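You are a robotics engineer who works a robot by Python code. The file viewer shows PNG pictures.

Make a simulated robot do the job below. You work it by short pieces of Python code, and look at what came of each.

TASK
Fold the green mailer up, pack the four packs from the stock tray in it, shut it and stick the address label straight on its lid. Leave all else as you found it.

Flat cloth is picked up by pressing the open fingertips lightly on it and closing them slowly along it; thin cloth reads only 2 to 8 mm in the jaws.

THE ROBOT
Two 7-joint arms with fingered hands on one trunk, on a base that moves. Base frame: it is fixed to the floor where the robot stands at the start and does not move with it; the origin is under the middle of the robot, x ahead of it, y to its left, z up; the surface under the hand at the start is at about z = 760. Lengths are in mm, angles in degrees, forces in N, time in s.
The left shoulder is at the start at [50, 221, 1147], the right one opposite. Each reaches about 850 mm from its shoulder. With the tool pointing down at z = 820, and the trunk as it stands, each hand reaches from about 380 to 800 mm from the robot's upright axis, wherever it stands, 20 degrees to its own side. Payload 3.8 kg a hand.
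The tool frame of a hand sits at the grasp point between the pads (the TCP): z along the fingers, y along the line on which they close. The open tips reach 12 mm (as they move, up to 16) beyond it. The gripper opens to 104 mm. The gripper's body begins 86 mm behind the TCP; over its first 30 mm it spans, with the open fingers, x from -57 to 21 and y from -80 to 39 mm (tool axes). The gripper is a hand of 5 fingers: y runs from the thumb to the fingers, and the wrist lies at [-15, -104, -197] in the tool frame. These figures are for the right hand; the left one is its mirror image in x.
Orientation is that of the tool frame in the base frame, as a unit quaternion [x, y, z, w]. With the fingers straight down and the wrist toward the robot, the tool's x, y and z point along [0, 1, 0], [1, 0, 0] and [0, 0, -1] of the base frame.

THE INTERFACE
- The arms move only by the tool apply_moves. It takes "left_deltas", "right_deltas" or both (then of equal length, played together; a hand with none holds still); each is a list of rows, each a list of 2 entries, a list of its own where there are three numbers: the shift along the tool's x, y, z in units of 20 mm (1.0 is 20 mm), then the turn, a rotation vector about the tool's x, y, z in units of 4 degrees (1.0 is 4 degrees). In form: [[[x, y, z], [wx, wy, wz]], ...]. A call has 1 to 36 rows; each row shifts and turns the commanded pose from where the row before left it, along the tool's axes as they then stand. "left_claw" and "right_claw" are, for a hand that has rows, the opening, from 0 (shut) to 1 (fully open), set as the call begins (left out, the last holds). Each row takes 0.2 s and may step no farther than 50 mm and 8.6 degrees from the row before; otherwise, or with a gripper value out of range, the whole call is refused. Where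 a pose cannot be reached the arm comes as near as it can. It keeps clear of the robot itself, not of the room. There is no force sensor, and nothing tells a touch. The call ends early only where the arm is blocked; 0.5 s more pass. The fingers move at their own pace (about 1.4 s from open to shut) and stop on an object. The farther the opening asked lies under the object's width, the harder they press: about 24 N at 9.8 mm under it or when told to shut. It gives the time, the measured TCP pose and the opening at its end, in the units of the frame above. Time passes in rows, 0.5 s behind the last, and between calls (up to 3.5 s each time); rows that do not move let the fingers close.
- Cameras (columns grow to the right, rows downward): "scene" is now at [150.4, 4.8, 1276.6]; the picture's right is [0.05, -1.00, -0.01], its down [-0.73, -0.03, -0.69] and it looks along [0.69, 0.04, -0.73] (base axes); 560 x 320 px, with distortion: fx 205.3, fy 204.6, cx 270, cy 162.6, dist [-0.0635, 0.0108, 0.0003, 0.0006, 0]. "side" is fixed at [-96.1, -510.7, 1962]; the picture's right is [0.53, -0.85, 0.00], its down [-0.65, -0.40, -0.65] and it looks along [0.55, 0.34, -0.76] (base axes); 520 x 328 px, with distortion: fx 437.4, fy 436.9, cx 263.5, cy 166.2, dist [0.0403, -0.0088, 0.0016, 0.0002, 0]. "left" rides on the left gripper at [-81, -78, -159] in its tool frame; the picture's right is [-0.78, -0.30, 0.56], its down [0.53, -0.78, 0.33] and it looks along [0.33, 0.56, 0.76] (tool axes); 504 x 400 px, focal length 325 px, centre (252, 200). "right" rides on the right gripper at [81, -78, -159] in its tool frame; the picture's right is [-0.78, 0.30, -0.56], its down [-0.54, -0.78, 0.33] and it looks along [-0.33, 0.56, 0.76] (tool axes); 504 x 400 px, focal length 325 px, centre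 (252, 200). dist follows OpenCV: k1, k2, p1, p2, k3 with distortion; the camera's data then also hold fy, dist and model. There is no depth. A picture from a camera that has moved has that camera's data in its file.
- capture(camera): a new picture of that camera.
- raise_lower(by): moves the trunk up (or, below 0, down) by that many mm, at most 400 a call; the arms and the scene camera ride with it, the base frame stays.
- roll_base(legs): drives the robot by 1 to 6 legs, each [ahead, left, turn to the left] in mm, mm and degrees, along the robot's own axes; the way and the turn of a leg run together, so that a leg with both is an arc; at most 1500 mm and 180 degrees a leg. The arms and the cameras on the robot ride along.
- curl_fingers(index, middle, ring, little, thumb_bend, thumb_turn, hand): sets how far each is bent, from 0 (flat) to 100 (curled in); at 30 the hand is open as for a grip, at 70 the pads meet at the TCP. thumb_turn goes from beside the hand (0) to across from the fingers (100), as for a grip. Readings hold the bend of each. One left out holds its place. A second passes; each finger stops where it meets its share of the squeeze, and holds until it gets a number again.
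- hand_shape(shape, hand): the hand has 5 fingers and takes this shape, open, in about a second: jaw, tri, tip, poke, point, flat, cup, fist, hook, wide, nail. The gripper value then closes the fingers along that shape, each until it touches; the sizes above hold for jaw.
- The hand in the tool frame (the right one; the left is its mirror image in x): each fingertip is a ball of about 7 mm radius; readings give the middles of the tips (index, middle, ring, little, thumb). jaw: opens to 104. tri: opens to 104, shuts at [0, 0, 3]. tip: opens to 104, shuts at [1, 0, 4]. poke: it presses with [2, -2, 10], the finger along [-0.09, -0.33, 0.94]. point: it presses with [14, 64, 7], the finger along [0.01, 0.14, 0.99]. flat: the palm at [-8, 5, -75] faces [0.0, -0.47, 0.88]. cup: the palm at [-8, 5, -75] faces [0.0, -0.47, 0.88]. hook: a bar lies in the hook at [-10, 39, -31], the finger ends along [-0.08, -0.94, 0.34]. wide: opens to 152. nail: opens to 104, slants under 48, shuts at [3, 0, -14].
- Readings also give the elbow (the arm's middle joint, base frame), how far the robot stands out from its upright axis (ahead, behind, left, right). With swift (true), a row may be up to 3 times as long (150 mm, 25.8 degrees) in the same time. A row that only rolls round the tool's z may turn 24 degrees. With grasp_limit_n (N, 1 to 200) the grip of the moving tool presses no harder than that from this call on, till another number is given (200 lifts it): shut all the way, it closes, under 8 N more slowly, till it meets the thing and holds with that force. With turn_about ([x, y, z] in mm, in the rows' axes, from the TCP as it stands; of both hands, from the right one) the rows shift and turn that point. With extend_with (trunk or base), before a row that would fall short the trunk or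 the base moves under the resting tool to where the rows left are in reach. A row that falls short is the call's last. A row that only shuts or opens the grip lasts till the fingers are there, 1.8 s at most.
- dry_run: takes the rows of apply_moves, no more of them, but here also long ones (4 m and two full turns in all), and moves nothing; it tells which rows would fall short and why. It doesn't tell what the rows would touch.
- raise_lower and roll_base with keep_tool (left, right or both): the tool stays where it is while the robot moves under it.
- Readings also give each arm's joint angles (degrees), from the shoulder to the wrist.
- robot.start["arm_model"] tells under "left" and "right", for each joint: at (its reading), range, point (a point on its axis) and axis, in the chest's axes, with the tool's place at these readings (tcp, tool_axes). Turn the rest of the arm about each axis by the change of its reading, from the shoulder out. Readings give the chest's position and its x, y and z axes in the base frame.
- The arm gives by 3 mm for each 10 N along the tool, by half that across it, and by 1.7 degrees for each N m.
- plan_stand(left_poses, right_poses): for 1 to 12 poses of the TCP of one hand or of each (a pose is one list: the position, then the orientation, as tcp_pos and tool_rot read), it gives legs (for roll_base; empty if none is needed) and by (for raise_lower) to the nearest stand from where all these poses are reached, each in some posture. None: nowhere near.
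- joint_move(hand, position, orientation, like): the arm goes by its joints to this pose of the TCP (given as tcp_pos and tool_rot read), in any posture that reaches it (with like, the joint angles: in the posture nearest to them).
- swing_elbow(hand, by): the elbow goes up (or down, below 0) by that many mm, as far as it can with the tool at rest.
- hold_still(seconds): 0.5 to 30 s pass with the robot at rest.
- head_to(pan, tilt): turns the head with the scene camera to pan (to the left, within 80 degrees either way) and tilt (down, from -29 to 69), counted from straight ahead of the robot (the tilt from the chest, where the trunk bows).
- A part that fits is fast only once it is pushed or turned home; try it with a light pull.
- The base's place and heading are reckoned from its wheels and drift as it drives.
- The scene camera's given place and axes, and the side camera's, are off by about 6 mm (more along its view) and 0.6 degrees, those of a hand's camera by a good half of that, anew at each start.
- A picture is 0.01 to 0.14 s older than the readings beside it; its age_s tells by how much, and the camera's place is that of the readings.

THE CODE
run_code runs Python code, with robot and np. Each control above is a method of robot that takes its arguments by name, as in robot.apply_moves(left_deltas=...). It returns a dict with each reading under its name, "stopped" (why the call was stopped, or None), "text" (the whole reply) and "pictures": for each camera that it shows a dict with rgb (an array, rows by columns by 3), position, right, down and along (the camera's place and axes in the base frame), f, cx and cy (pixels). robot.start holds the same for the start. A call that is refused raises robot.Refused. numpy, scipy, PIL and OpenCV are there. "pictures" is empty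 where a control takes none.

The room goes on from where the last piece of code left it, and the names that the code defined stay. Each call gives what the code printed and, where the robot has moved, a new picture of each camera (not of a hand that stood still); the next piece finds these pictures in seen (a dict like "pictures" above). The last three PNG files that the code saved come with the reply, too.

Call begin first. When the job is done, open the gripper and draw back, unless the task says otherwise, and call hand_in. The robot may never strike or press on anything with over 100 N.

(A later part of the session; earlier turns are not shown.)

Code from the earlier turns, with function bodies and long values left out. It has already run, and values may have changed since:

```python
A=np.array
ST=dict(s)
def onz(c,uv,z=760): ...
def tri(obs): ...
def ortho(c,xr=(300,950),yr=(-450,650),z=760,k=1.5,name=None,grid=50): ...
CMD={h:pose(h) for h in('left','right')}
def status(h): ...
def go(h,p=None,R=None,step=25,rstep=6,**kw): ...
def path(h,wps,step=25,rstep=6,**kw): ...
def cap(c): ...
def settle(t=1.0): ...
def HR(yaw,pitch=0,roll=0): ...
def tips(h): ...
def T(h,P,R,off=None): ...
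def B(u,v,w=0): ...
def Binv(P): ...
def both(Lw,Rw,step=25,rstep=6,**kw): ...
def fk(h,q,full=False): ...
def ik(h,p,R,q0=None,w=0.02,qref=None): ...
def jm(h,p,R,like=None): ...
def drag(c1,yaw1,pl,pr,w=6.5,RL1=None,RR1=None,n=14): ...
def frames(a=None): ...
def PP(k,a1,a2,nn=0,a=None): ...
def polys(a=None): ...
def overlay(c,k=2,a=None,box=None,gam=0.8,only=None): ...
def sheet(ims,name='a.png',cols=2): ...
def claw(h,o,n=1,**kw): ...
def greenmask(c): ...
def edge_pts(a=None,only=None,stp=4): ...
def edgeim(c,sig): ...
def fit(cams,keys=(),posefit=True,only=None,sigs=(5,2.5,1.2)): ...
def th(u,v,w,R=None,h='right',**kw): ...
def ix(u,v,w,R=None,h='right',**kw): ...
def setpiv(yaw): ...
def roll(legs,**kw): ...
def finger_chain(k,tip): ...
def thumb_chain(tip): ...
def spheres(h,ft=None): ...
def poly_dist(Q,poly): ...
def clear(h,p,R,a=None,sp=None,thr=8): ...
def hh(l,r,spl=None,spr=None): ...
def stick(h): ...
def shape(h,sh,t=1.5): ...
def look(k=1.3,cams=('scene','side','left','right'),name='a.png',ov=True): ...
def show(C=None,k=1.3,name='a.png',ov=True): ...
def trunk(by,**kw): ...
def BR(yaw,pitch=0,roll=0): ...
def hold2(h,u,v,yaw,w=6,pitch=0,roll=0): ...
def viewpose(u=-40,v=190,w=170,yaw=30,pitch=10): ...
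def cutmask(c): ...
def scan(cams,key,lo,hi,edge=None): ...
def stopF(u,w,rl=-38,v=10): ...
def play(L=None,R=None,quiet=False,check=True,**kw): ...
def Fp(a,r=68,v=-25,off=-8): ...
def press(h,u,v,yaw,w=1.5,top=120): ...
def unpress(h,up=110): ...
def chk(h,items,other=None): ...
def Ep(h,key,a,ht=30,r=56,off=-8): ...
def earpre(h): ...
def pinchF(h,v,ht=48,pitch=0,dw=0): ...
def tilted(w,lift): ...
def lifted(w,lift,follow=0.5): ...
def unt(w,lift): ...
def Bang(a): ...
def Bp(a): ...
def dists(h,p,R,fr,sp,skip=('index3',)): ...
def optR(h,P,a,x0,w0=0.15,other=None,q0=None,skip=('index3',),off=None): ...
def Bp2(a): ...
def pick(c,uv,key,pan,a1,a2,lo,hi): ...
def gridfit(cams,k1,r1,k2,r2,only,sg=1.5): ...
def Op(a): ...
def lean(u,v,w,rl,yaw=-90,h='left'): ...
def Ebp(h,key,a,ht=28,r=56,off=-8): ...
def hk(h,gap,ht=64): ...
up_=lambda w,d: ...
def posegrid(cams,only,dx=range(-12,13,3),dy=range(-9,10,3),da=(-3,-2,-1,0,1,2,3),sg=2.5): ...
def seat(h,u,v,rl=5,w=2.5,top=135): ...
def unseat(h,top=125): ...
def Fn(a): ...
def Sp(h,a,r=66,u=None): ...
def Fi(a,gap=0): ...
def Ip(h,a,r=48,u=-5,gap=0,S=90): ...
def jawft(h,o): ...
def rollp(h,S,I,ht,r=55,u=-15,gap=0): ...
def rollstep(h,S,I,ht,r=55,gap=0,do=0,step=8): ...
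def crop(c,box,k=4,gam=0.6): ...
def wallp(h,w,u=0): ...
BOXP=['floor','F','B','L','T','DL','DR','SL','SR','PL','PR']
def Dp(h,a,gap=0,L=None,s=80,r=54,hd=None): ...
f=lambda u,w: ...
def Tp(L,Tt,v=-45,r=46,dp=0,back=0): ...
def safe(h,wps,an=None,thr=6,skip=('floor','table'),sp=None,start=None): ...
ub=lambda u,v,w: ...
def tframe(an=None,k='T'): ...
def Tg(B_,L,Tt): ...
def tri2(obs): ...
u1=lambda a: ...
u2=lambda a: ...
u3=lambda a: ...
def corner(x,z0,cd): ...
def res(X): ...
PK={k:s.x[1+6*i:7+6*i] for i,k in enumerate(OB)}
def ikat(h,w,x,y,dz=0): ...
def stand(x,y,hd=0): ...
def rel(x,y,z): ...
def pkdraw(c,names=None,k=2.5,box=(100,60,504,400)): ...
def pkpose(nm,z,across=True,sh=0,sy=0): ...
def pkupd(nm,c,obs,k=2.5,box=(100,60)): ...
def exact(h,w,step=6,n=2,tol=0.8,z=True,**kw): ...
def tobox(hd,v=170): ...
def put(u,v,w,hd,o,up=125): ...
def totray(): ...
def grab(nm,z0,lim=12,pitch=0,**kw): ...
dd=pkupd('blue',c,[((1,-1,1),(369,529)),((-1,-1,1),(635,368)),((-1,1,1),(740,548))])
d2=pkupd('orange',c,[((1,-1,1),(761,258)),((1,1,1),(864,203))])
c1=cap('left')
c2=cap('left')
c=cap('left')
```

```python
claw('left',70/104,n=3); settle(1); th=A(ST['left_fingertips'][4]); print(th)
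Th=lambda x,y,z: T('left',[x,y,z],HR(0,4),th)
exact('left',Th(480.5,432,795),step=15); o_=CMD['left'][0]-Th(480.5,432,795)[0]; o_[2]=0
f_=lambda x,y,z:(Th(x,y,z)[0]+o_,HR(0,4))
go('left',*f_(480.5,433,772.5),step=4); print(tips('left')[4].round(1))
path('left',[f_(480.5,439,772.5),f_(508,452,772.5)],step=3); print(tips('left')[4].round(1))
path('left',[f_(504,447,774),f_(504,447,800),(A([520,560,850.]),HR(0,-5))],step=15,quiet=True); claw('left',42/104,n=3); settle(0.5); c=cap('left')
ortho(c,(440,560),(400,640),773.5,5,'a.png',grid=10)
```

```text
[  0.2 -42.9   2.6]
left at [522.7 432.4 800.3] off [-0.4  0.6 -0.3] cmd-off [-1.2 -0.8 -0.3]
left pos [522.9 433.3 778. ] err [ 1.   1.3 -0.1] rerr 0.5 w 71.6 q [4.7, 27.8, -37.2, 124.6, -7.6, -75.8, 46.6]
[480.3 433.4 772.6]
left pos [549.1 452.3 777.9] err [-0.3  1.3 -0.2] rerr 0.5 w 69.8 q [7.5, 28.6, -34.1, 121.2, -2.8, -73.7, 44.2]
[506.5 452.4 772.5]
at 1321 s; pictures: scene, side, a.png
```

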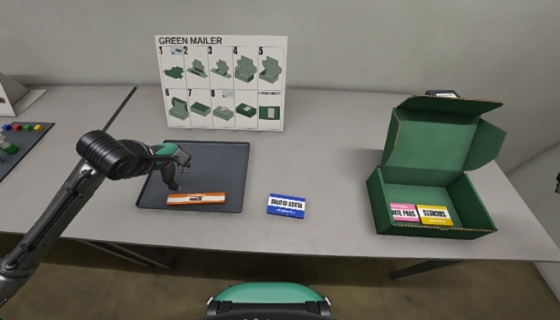

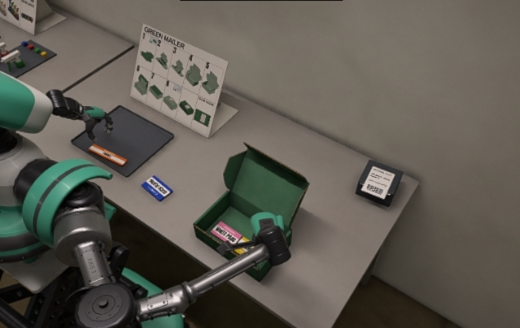

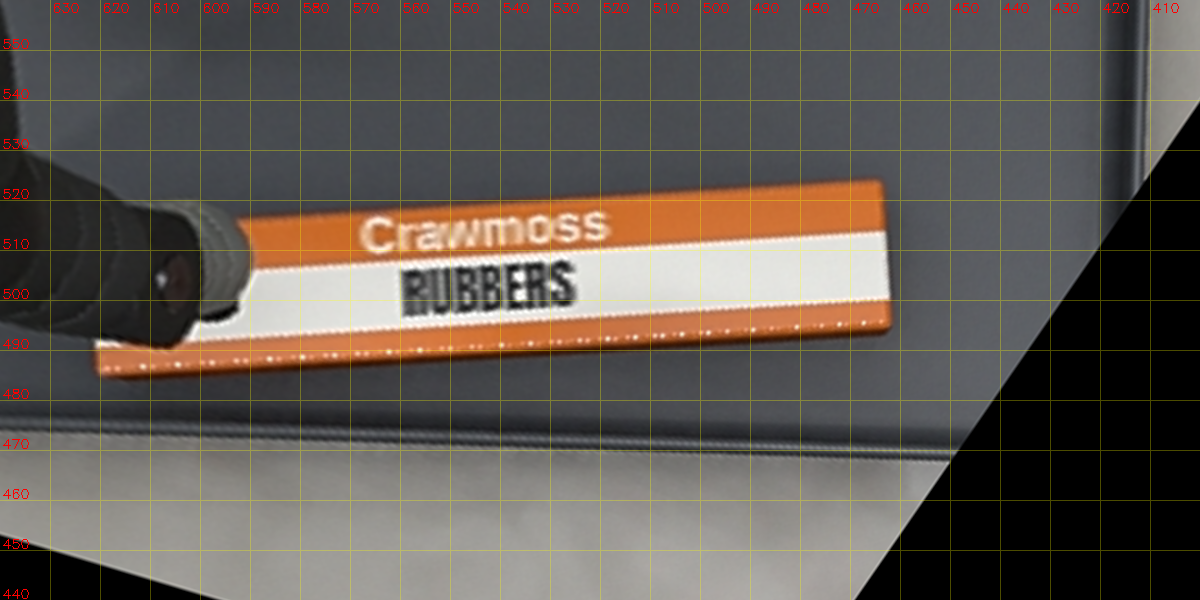

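```python
claw('left',80/104,n=3); settle(1); th=A(ST['left_fingertips'][4])
exact('left',Th(482.5,488,795),step=15); o_=CMD['left'][0]-Th(482.5,488,795)[0]; o_[2]=0
go('left',*f_(482.5,488,772.5),step=4); print(tips('left')[4].round(1))
path('left',[f_(492,488,772.5),f_(486,490,772.5),f_(485,538,772.5),f_(510,538,772.5)],step=4); print(tips('left')[4].round(1))
path('left',[f_(505,538,774),f_(505,538,800),(A([530,600,850.]),HR(0,-5))],step=15,quiet=True); claw('left',42/104,n=3); settle(0.5); c=cap('left')
ortho(c,(460,580),(420,660),773.5,5,'a.png',grid=10)
```

```text
left at [531.5 488.9 798.8] off [ 1.7  1.  -1.7] cmd-off [-0.7 -1.  -2.6]
left pos [529.3 488.9 777.5] err [ 0.2  2.  -0.5] rerr 0.2 w 81.1 q [-0.2, 33.9, -28.0, 126.4, -0.5, -70.5, 42.9]
[482.  488.9 771.9]
left pos [557.7 538.2 777.5] err [ 1.1  1.3 -0.5] rerr 0.1 w 79.4 q [1.3, 39.6, -22.4, 122.4, 8.9, -65.4, 40.2]
[510.4 538.2 771.9]
at 1337 s; pictures: scene, left, side, a.png
```

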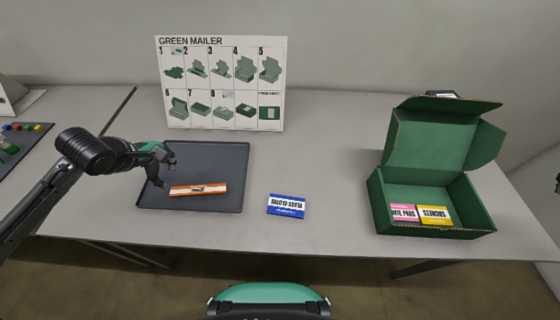

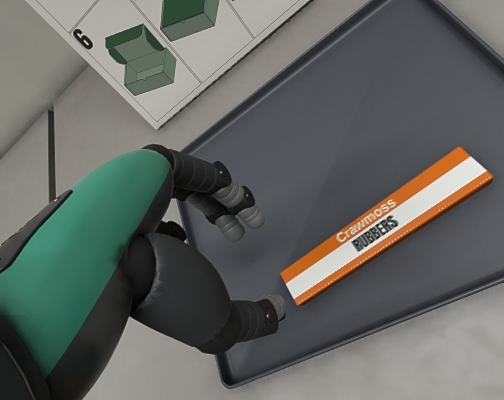

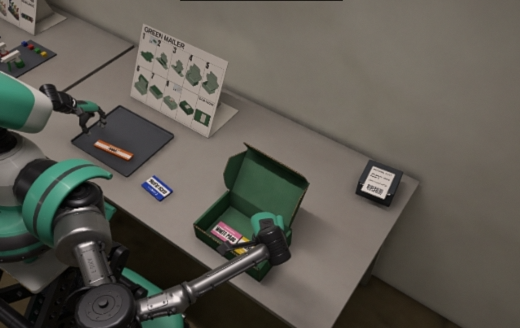

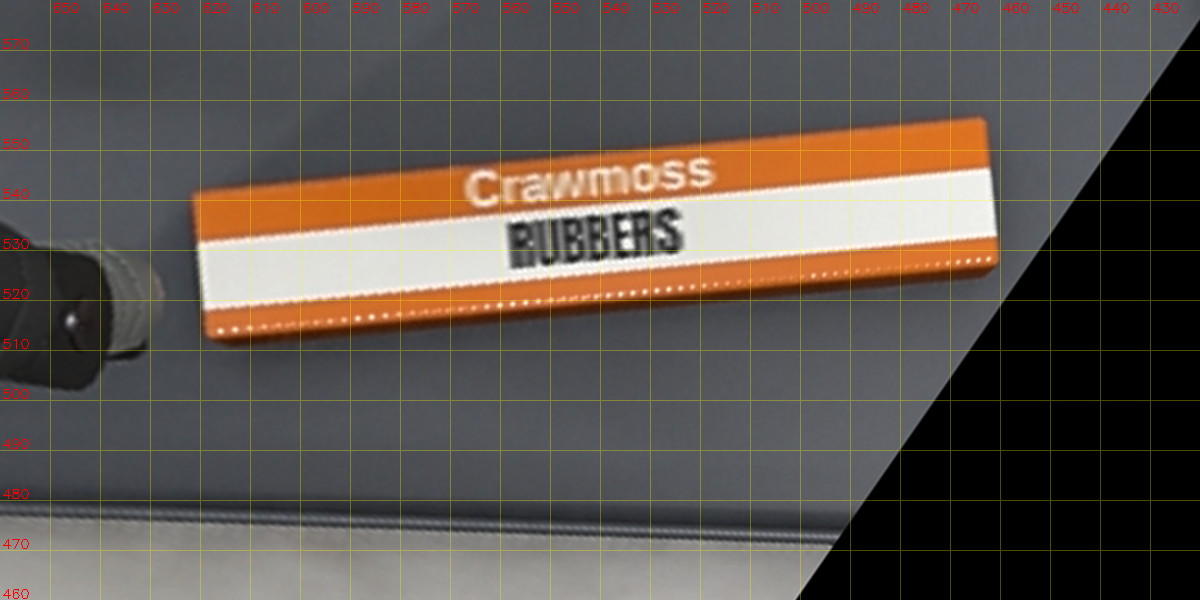

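```python
PK['orange'][:5]=[534.4,541,95.4,159,29.5]
claw('left',46/104,n=3)
go('left',*pkpose('orange',820,sh=-4),quiet=True)
grab('orange',764.3,lim=5,pitch=1.5)
```

```text
left at [536.3 538.1 792.1] off [ 1.8 -1.9  0.8] cmd-off [-0.  -3.6  0.4]
left pos [535.5 538.6 776.5] err [1.  2.2 2.7] rerr 0.3 w 45.9 q [-0.2, 40.1, -23.6, 125.3, 5.9, -70.8, 47.0]
[[566.2, 532.7, 9.2], [564.3, 551.2, 8.6], [504.4, 535.5, 8.3]]
left pos [534.6 537.2 775.9] err [0.1 0.8 2.1] rerr 0.3 w 21.5 q [-0.2, 40.0, -23.6, 125.3, 6.0, -70.9, 46.9]
[[549.8, 529.5, 6.4], [549.3, 546.5, 8.3], [507.7, 535.8, 7.8]]
left pos [535.4 538.  788.5] err [ 0.9  1.6 -0.3] rerr 0.2 w 21.5 q [0.1, 40.5, -22.8, 127.2, 6.9, -72.7, 46.7]
left pos [535.3 538.2 788.1] err [ 0.8  1.8 -0.7] rerr 0.3 w 21.5 q [0.1, 40.5, -22.8, 127.1, 6.9, -72.7, 46.7]
at 1352 s; pictures: scene, left, side, a.png
```

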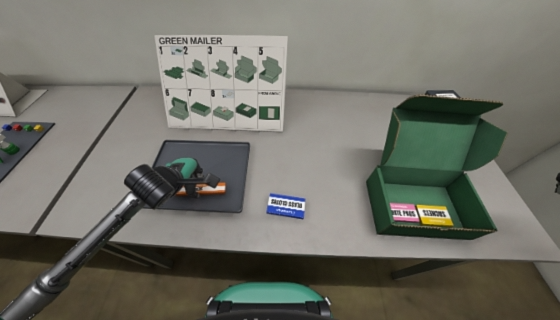

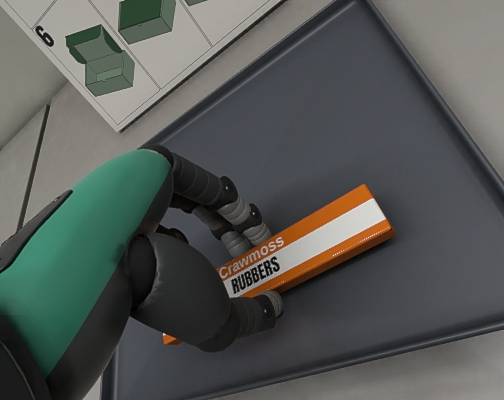

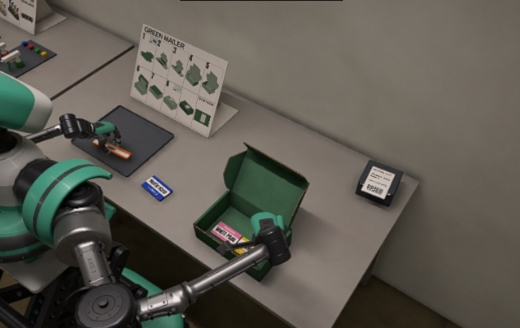

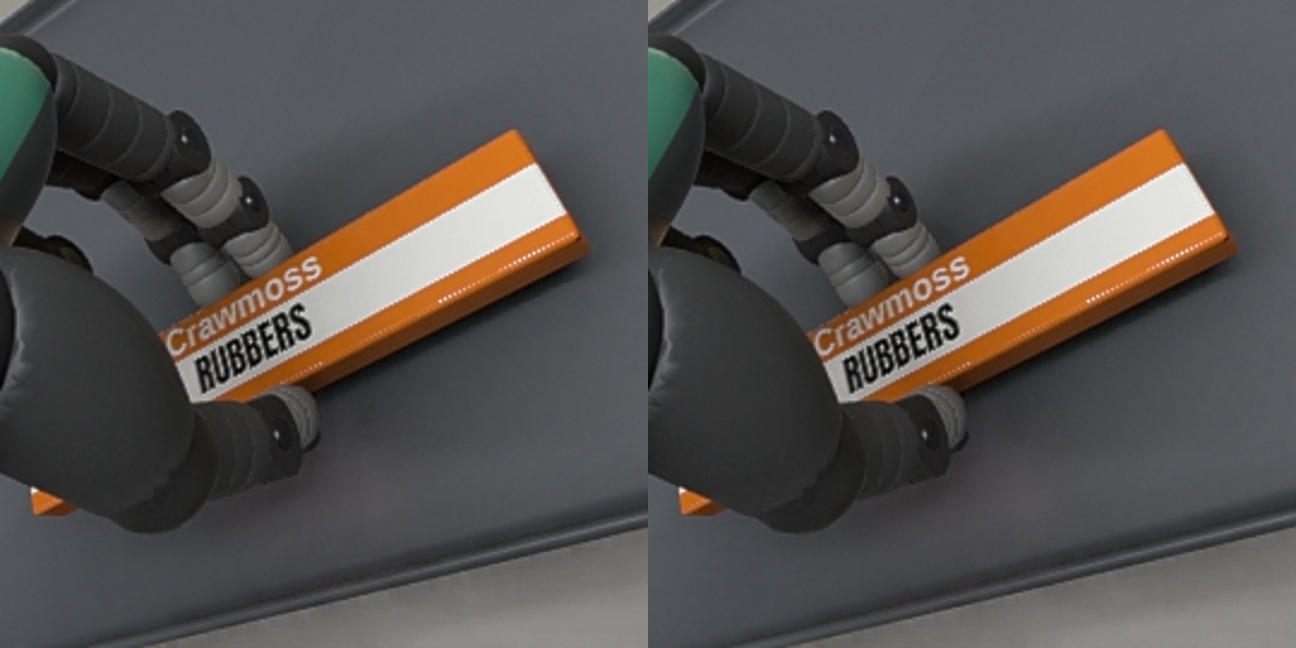

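```python
path('left',[(A([550,545,797.]),HR(3,1.5)),(rel(515,230,797),HR(0,1.5))],step=15)
stand(60,0); status('left'); c1=cap('left')
p,R=CMD['left']
if ST['left_width']>17:
    go('left',A([p[0],p[1],772.]),R,step=4); claw('left',46/104,n=3); settle(1)
go('left',A([p[0]-30,p[1]+30,850.]),HR(0,-3),step=10,left_claw=68/104); c=cap('left')
ortho(c,(420,620),(130,390),770,4,'a.png',grid=10)
```

```text
left pos [634.8 571.5 796.3] err [ 1.   2.7 -0.7] rerr 0.2 w 21.5 q [17.6, 38.3, -23.1, 108.0, 21.1, -67.4, 31.6]
None [55.3, 2.1, -0.0] [571.0, 370.0, 472.0, 688.0]
left pos [574.7 232.2 796.5] err [0. 0. 0.] rerr 0.0 w 21.5 q [17.6, 38.3, -23.1, 108.1, 20.9, -67.4, 31.8]
left pos [574.4 231.2 773.4] err [-0.3 -1.   1.4] rerr 0.2 w 21.5 q [16.3, 37.3, -24.0, 105.3, 19.1, -63.8, 31.8]
left pos [543.7 261.8 851. ] err [-1.  -0.4  1. ] rerr 0.1 w 69.1 q [16.5, 45.2, -16.1, 116.3, 31.6, -77.2, 30.2]
at 1363 s; pictures: scene, right, left, side, a.png
```

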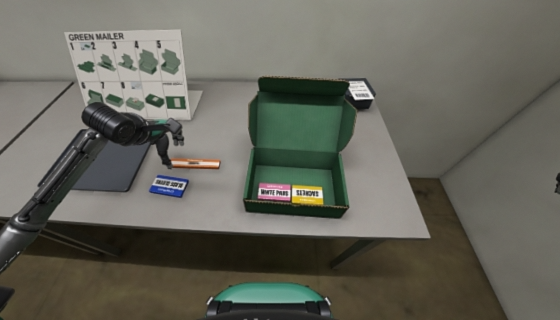

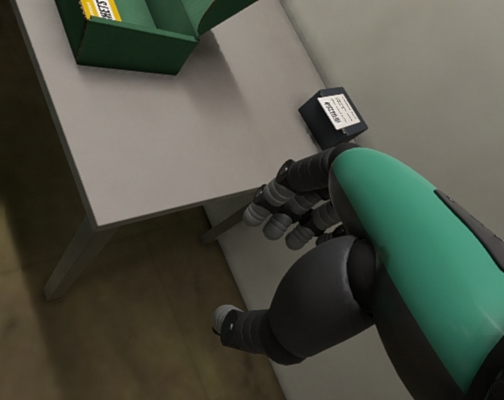

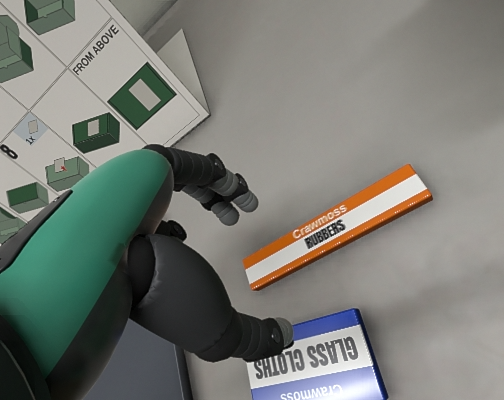

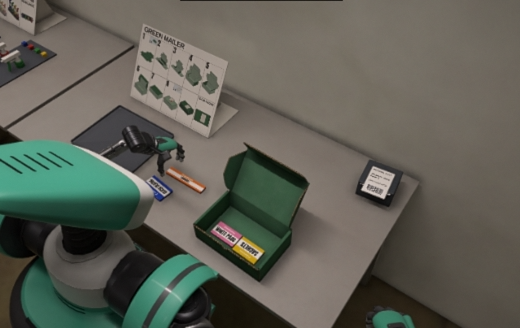

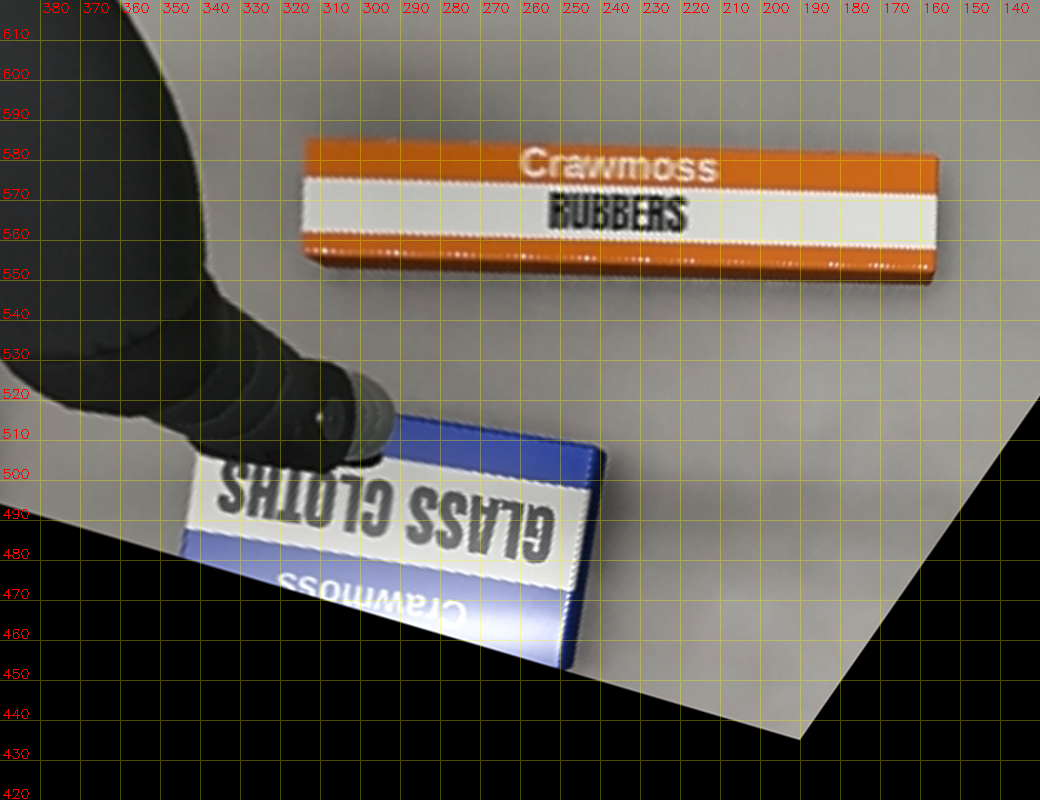

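```python
PK['orange'][:3]=[568.8,235,88.4]; PK['blue'][:3]=[488.6,294.9,80.8]
go('left',B(-30,170,150),BR(-40,0),quiet=True); settle(0.5); C=look(); fit([C['right'],C['left']],keys=['L','T'],sigs=(2.5,1.2),only=BOXP)
go('left',*pkpose('blue',820,sh=-3),quiet=True,left_claw=70/104)
if grab('blue',760,lim=5,pitch=1.2) and ST['left_width']>48:
    p,R=CMD['left']
    wl=[(A([p[0],p[1]-60,800]),BR(-3,1.2)),(B(-20,240,105),BR(0,1.2)),(B(-18,5,108),BR(0,1.2)),(B(-18,5,50),BR(0,1.2))]
    r_=safe('left',wl+[(B(-18,5,26),BR(0))]); assert not [v for v in r_.values() if v[1]<1.5]
    path('left',wl,step=20)
    if ST['left_width']>48: put(-18,5,26,0,68)
    C=look(name='b.png')
```

```text
fit [481.4 -71.1 760. ] -4.49 {'L': -32.2, 'T': 62.5}
left at [489.6 294.3 787. ] off [1.2 0.4 0. ] cmd-off [ 0.8  0.3 -1. ]
left pos [487.8 293.5 772.9] err [-1.4 -0.7  3.4] rerr 0.4 w 71.2 q [-8.5, 51.0, -6.5, 118.0, 33.2, -53.2, 20.5]
[[528.5, 278.6, 9.9], [530.5, 294.6, 10.3], [444.8, 300.8, 8.0]]
left pos [487.3 293.4 772.9] err [-1.9 -0.8  3.4] rerr 0.5 w 52.1 q [-8.4, 51.1, -6.5, 118.0, 33.3, -53.4, 20.5]
[[515.9, 279.4, 8.7], [518.7, 297.4, 9.6], [449.1, 299.9, 9.5]]
left pos [488.7 294.7 784.7] err [-0.5  0.5  0.2] rerr 0.4 w 52.0 q [-8.9, 52.2, -5.0, 119.7, 34.4, -54.6, 20.9]
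left pos [488.7 294.7 784.5] err [-0.5  0.5  0. ] rerr 0.4 w 52.0 q [-8.9, 52.1, -5.0, 119.7, 34.4, -54.6, 20.9]
left path clearance {} hands 335
left pos [464.8 -64.6 807.5] err [ 1.   0.1 -2.5] rerr 0.2 w 51.8 q [22.5, 6.5, -55.2, 109.3, -12.4, -88.9, 50.3]
left pos [464.8 -64.9 788.5] err [ 1.  -0.2  2.5] rerr 0.6 w 52.0 q [22.4, 7.2, -55.9, 106.6, -11.7, -86.3, 51.8]
69.7 [[23.0, -5.0, 21.0], [23.0, 13.0, 22.0], [-60.0, 5.0, 22.0]]
at 1393 s; pictures: scene, left, side, a.png, b.png
```

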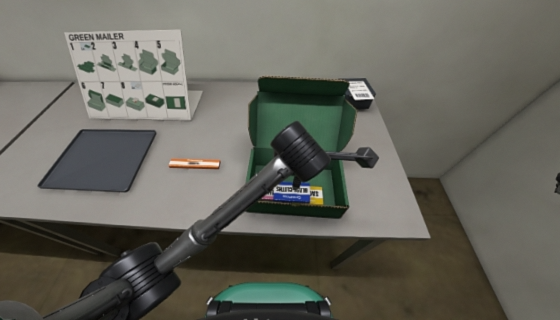

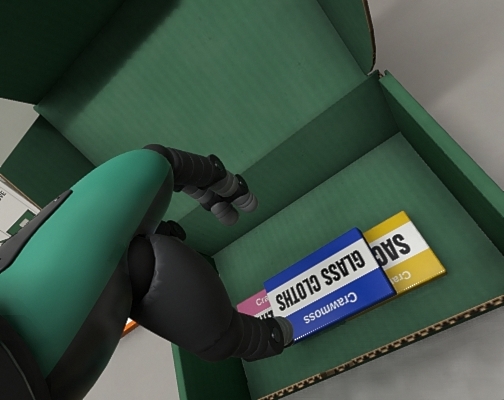

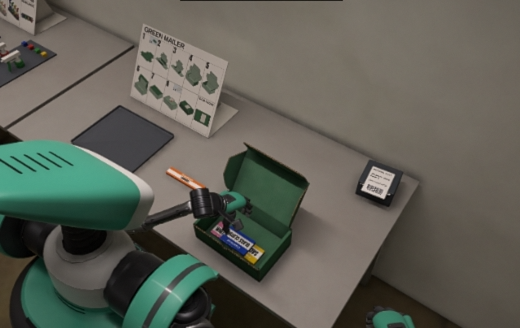

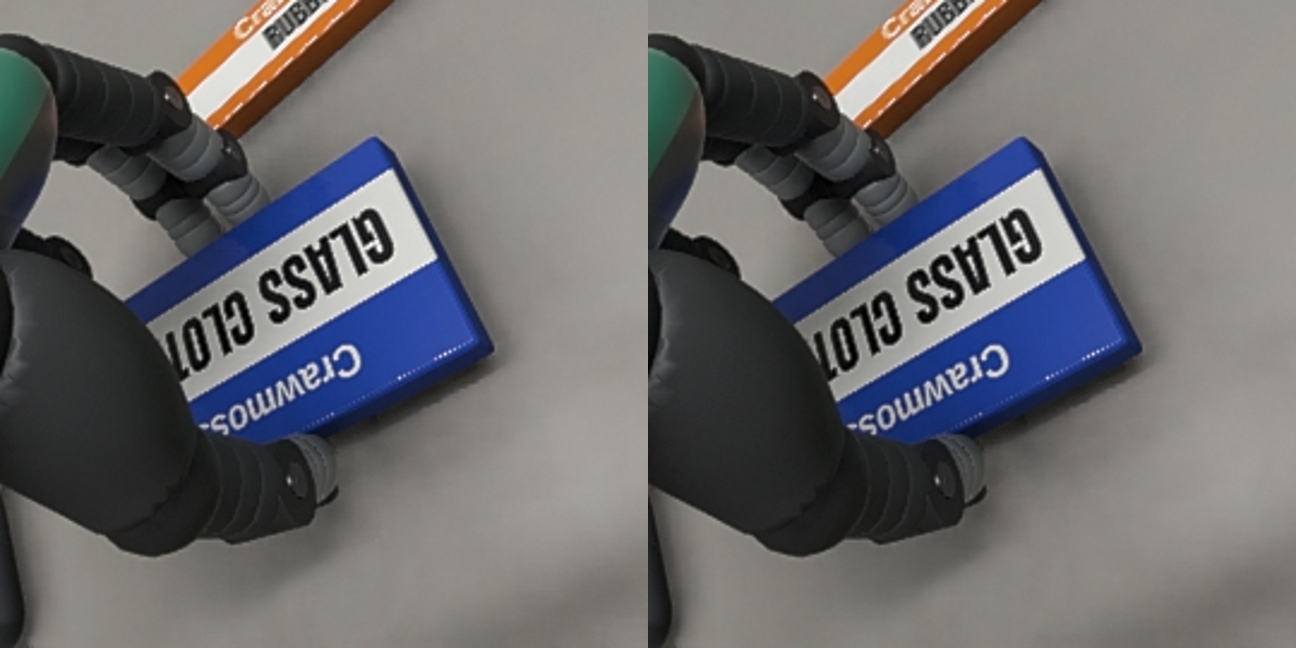

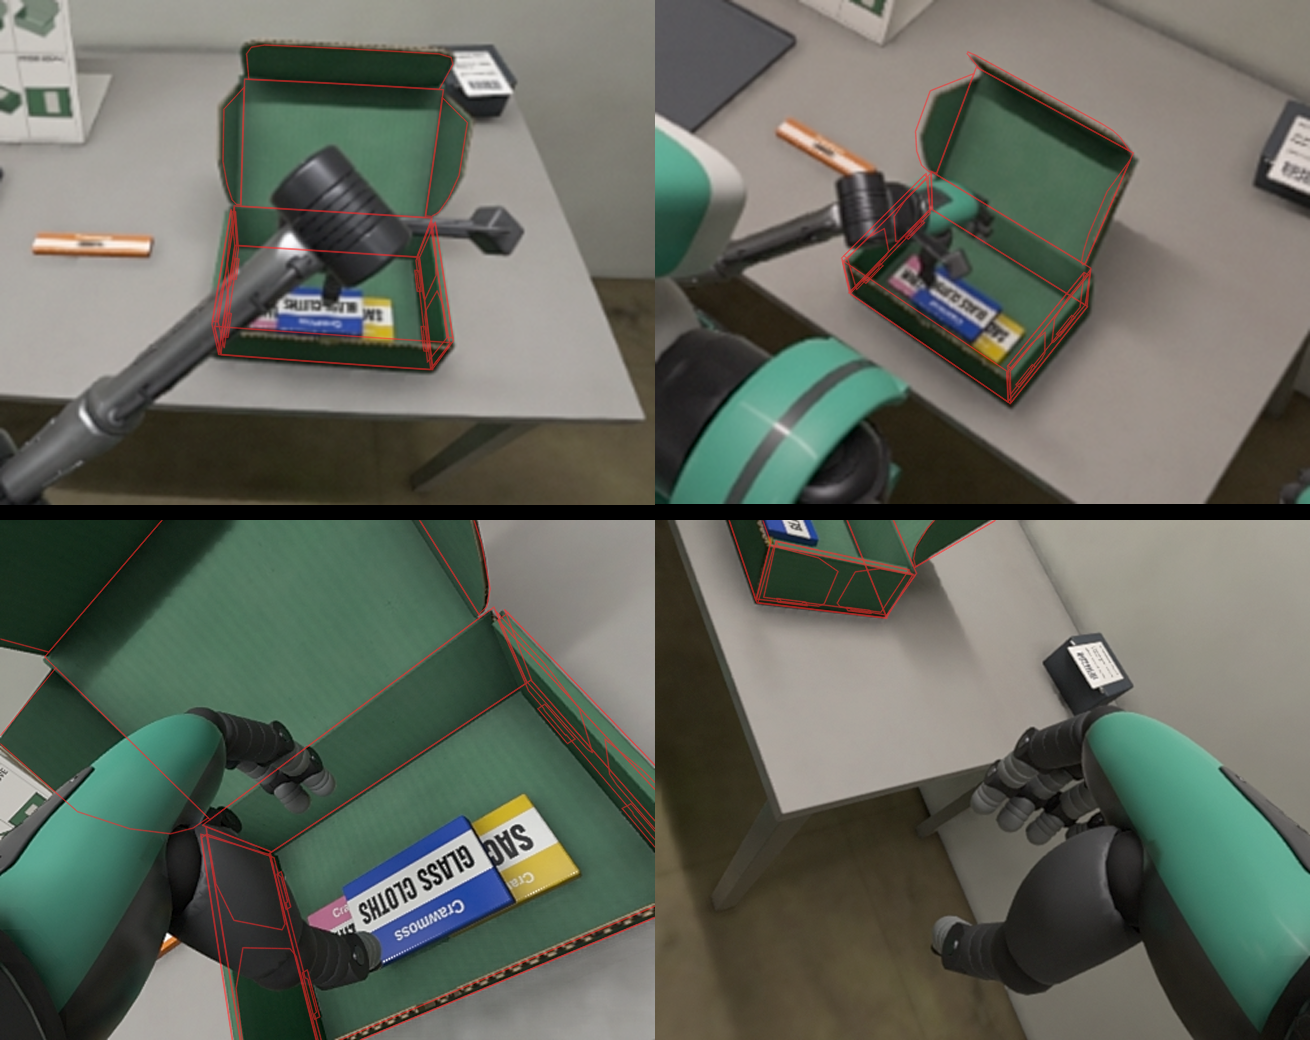

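```python
wl=[(B(-25,200,130),BR(0,0)),pkpose('orange',830,sh=-3)]
assert not [v for v in safe('left',wl).values() if v[1]<3]
path('left',wl,quiet=True,left_claw=46/104)
if grab('orange',760,lim=5,pitch=1.5) and ST['left_width']>17:
    p,R=CMD['left']
    wl=[(B(-10,290,40),BR(0,1.5)),(B(-20,270,105),BR(0,1.5)),(B(-18,4,108),BR(0,1.5)),(B(-18,4,60),BR(0,1.5))]
    r_=safe('left',wl+[(B(-18,4,36),BR(0))]); assert not [v for v in r_.values() if v[1]<1.5]
    path('left',wl,step=20)
    if ST['left_width']>17: put(-18,4,36,0,46)
    C=look(name='b.png')
```

```text
left path clearance {} hands 343
left at [568.9 234.3 786.1] off [ 0.1  0.3 -0.9] cmd-off [-0.1  0.1 -0.7]
left pos [567.9 233.8 772.3] err [-0.8 -0.3  2.8] rerr 0.1 w 46.1 q [13.0, 33.3, -18.7, 105.9, 18.8, -64.4, 25.1]
[[598.0, 224.9, 9.2], [598.6, 241.1, 9.1], [536.2, 234.8, 8.8]]
left pos [566.1 233.  771.8] err [-2.6 -1.1  2.3] rerr 0.3 w 21.7 q [13.0, 33.4, -18.6, 106.0, 19.0, -64.6, 25.1]
[[578.3, 223.1, 8.1], [580.5, 241.2, 8.5], [538.6, 234.3, 8.5]]
left pos [568.5 234.9 784.5] err [-0.2  0.8  0. ] rerr 0.1 w 18.8 q [13.7, 34.7, -18.9, 107.7, 19.7, -66.0, 26.1]
left pos [568.4 234.8 784.3] err [-0.3  0.7 -0.2] rerr 0.1 w 19.8 q [13.7, 34.7, -18.9, 107.7, 19.7, -66.0, 26.1]
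left path clearance {} hands 334
left pos [463.  -65.8 819.7] err [-0.7 -0.1 -0.3] rerr 0.1 w 0.0 q [22.4, 5.5, -54.8, 110.6, -13.4, -90.8, 49.3]
at 1415 s; pictures: scene, left, side, a.png, b.png
```

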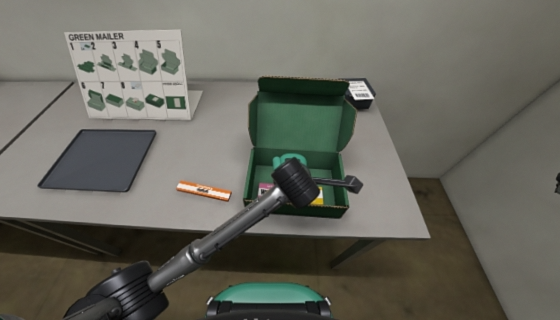

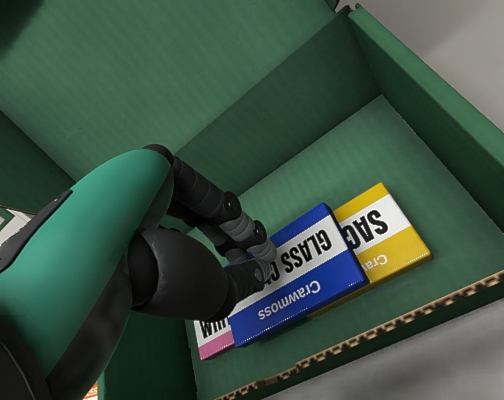

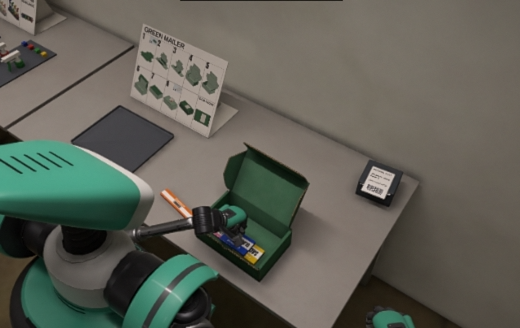

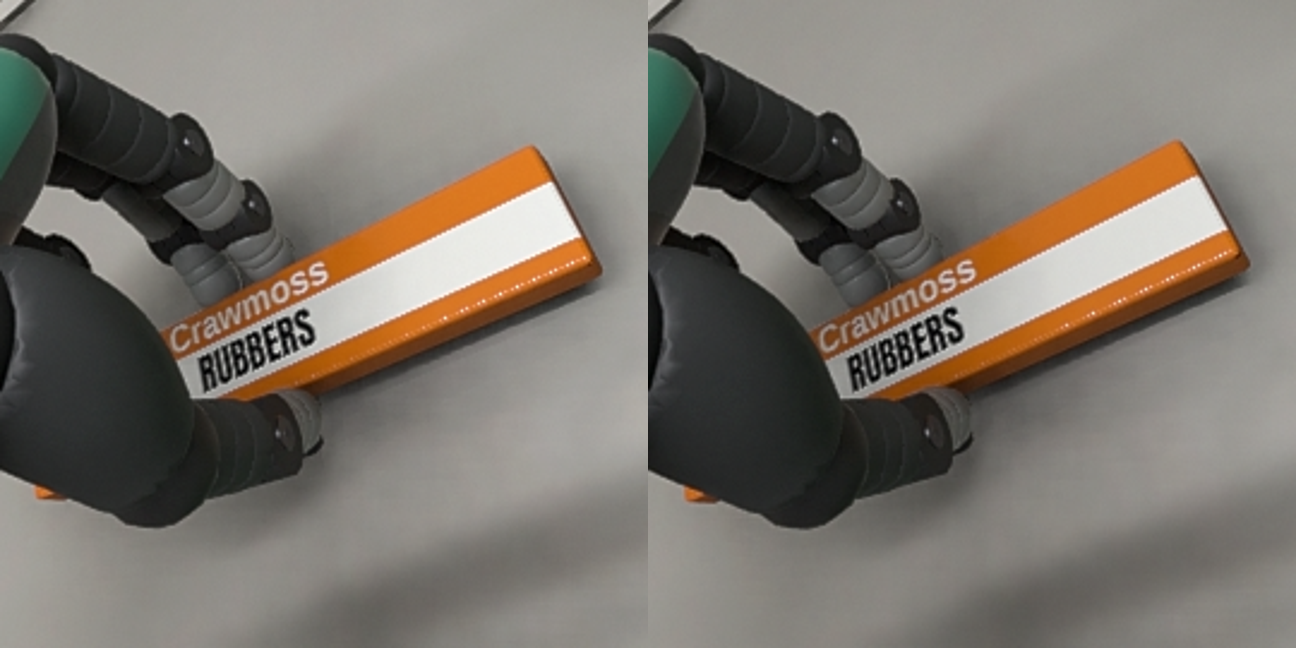

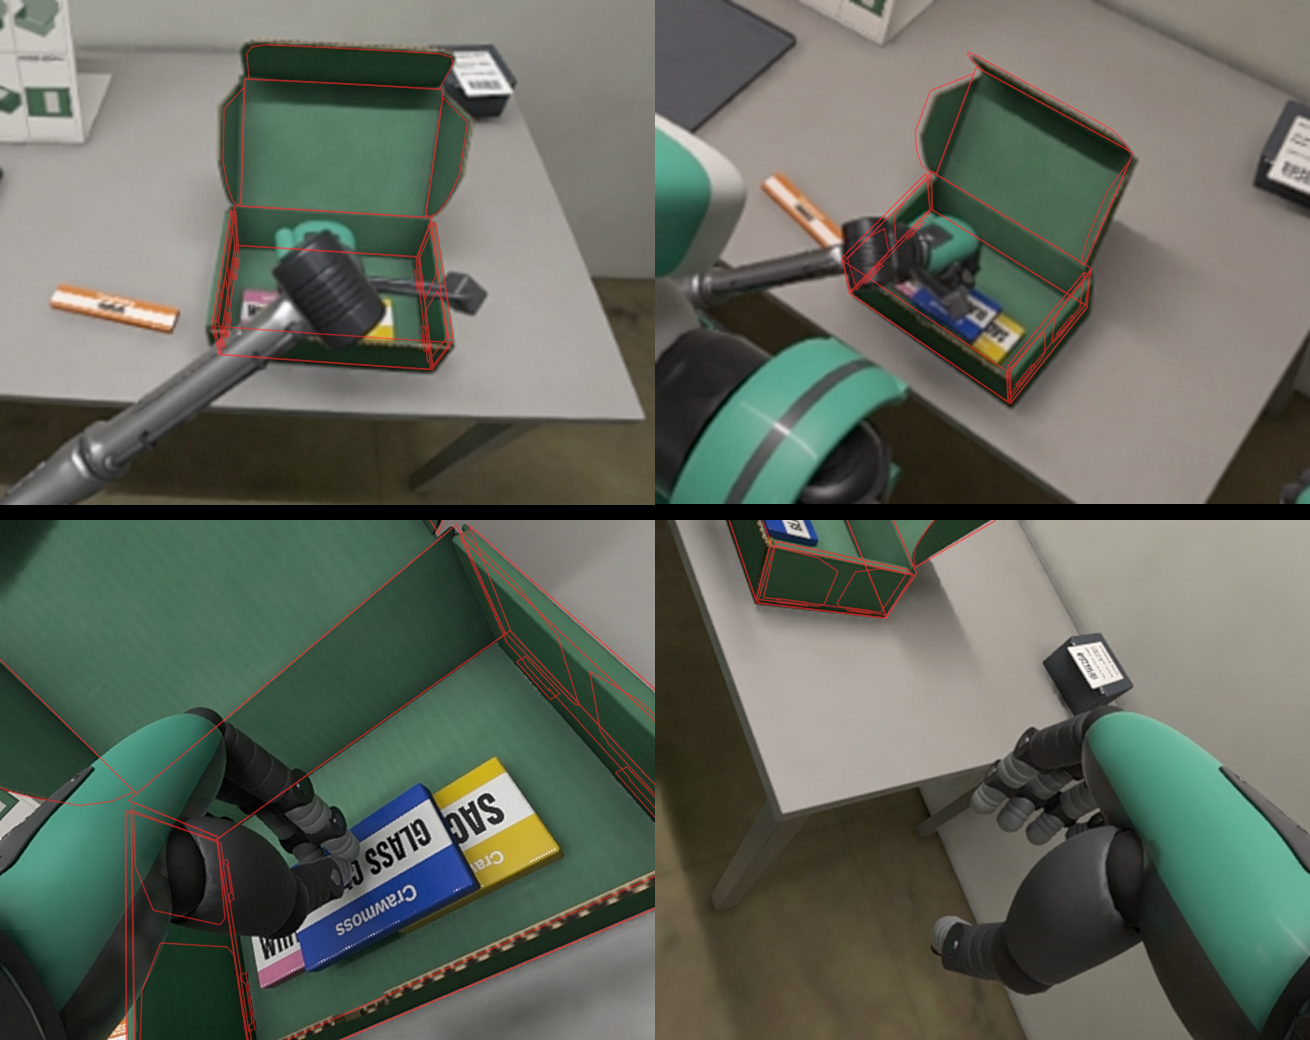

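```python
wl=[(B(-18,4,125),BR(0)),(A([475,225,860.]),HR(-10,-3))]
assert not [v for v in safe('left',wl).values() if v[1]<3]
path('left',wl,quiet=True)
shape('left','nail'); claw('left',40/104,n=4); settle(1.5); print(ST['left_width'],ST['left_fingertips'])
c=cap('left'); ortho(c,(400,540),(80,310),770,5,'a.png',grid=10)
```

```text
left path clearance {} hands 333
left nail [[-0.4, 57.6, 1.6], [9.2, -3.2, -47.2], [25.7, -6.8, -56.1], [36.9, -7.8, -62.3], [0.0, -59.9, 0.9]]
41.1 [[-1.6, 27.3, -14.3], [9.2, -3.2, -47.2], [24.8, -6.8, -54.5], [35.9, -7.5, -62.1], [-1.1, -28.3, -15.4]]
at 1424 s; pictures: scene, left, side, a.png
```

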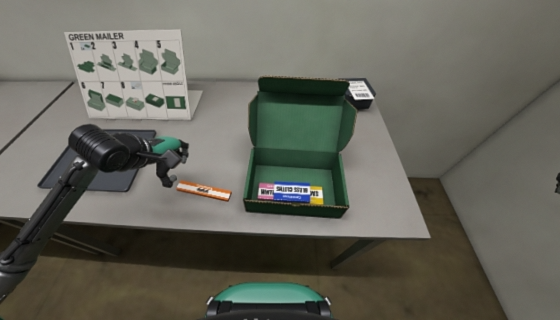

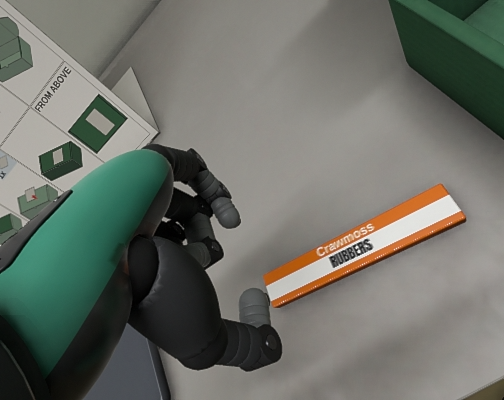

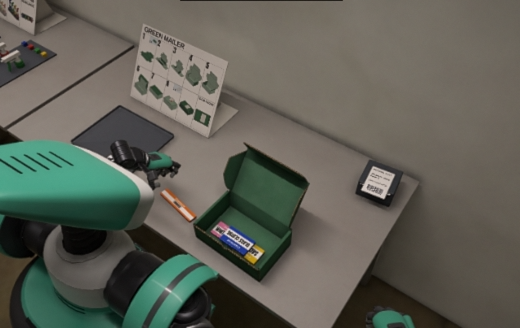

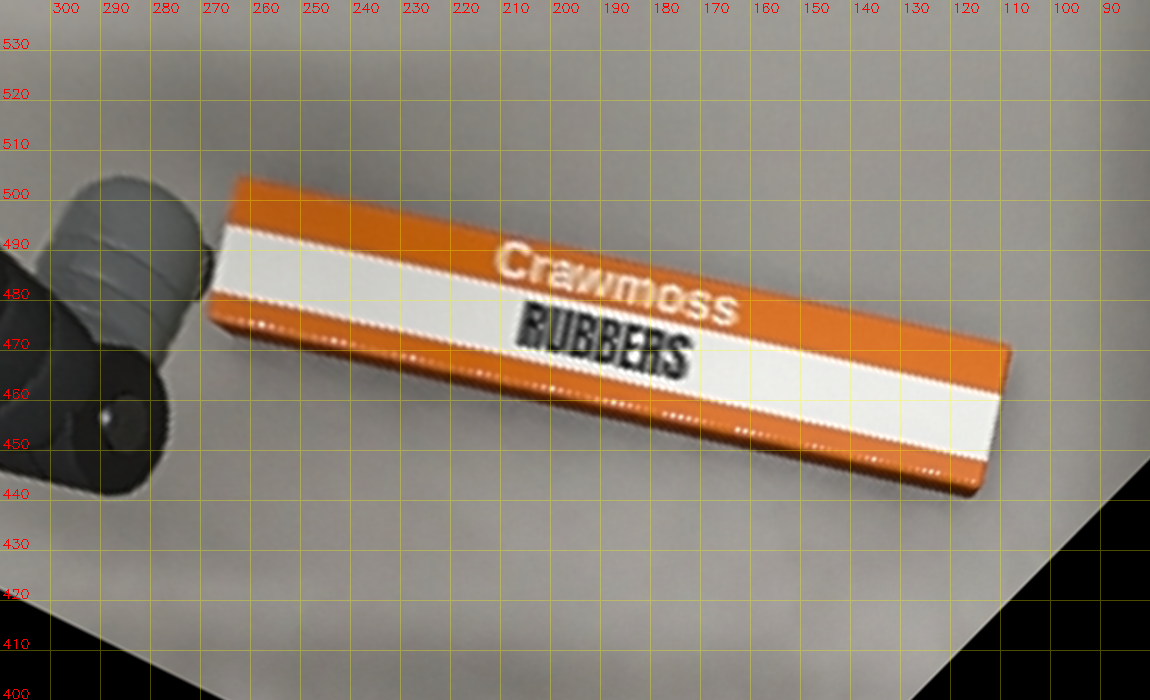

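```python
PK['orange'][:3]=[473.5,188.2,77.8]
shape('left','tri'); claw('left',46/104,n=4)
go('left',A([530,450,860.]),HR(0,-3),quiet=True); settle(0.5); c1=cap('left')
go('left',A([480,330,850.]),HR(-45,0),quiet=True); settle(0.5); c2=cap('left')
go('left',A([520,400,850.]),HR(50,0),quiet=True); settle(0.5); c3=cap('left')
sheet([crop(c,(0,0,504,400),1.5,0.7) for c in (c1,c2,c3)],'a.png')
```

```text
left tri [[-7.9, 56.1, 3.7], [8.1, 58.8, 4.2], [24.8, -6.8, -54.5], [35.9, -7.5, -62.1], [0.4, -58.5, 2.1]]
at 1439 s; pictures: scene, left, side, a.png
```

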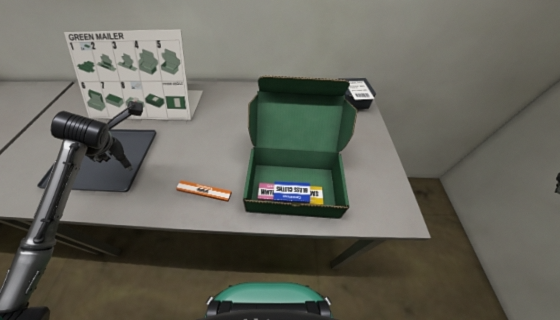

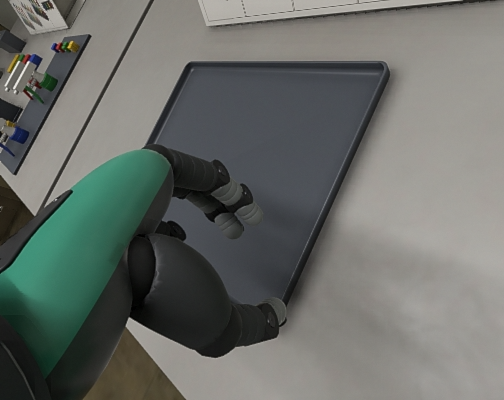

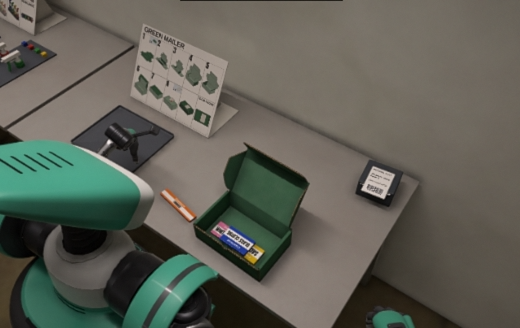

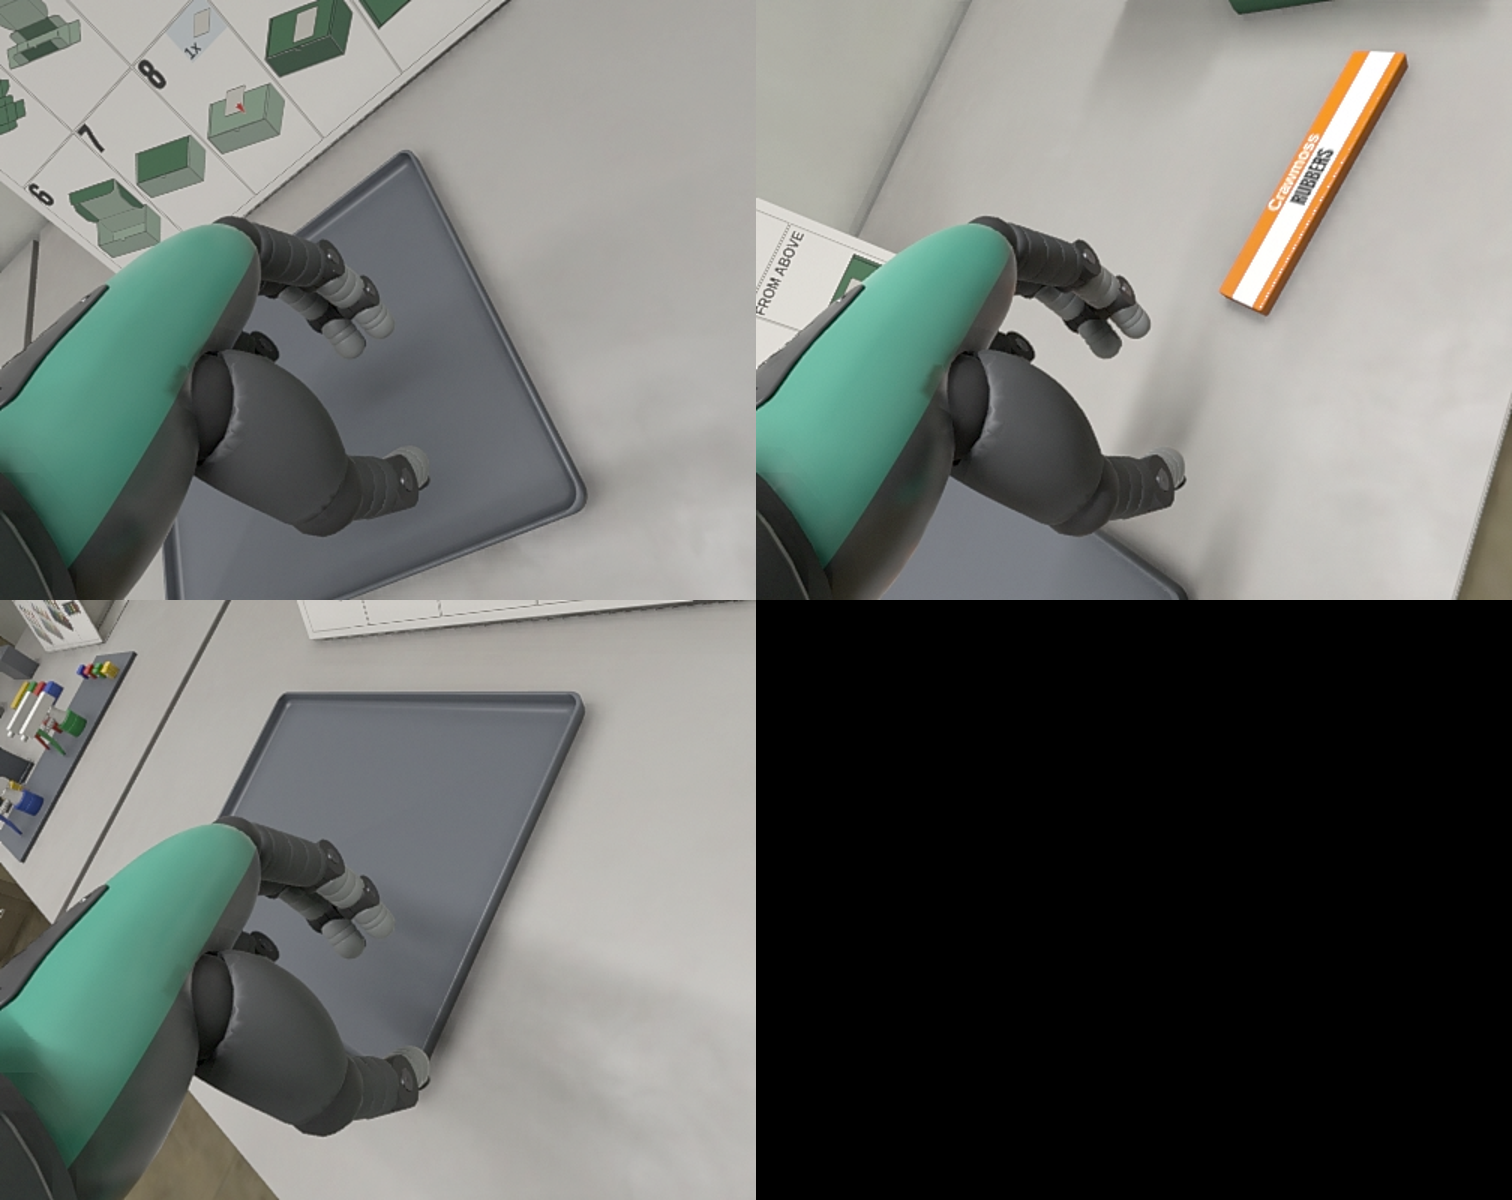

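```python
q=lambda a:(A(a)+0.5)/1.5-0.5
print(tri([(c1,q((408,152))),(c3,q((576,93)))]))
for z in (768,771,774,777):
    print(z,[onz(c1,q(p),z).round(1).tolist() for p in ((452,243),(560,462))],[onz(c3,q(p),z).round(1).tolist() for p in ((532,205),(452,385))])
sheet([crop(c1,(280,100,420,360),4,0.6),crop(c3,(270,50,410,310),4,0.6)],'a.png')
```

```text
(array([712.08982697, 412.10861059, 770.39180658]), [1.3782959449835241, 1.7067156034429887])
768 [[627.2, 415.4, 768.0], [488.2, 420.2, 768.0]] [[642.5, 412.6, 768.0], [532.0, 415.0, 768.0]]
771 [[625.2, 414.8, 771.0], [487.8, 419.6, 771.0]] [[641.1, 411.0, 771.0], [532.0, 413.3, 771.0]]
774 [[623.2, 414.2, 774.0], [487.4, 419.0, 774.0]] [[639.7, 409.4, 774.0], [532.0, 411.7, 774.0]]
777 [[621.2, 413.7, 777.0], [487.1, 418.4, 777.0]] [[638.3, 407.8, 777.0], [532.0, 410.1, 777.0]]
at 1439 s; pictures: a.png
```

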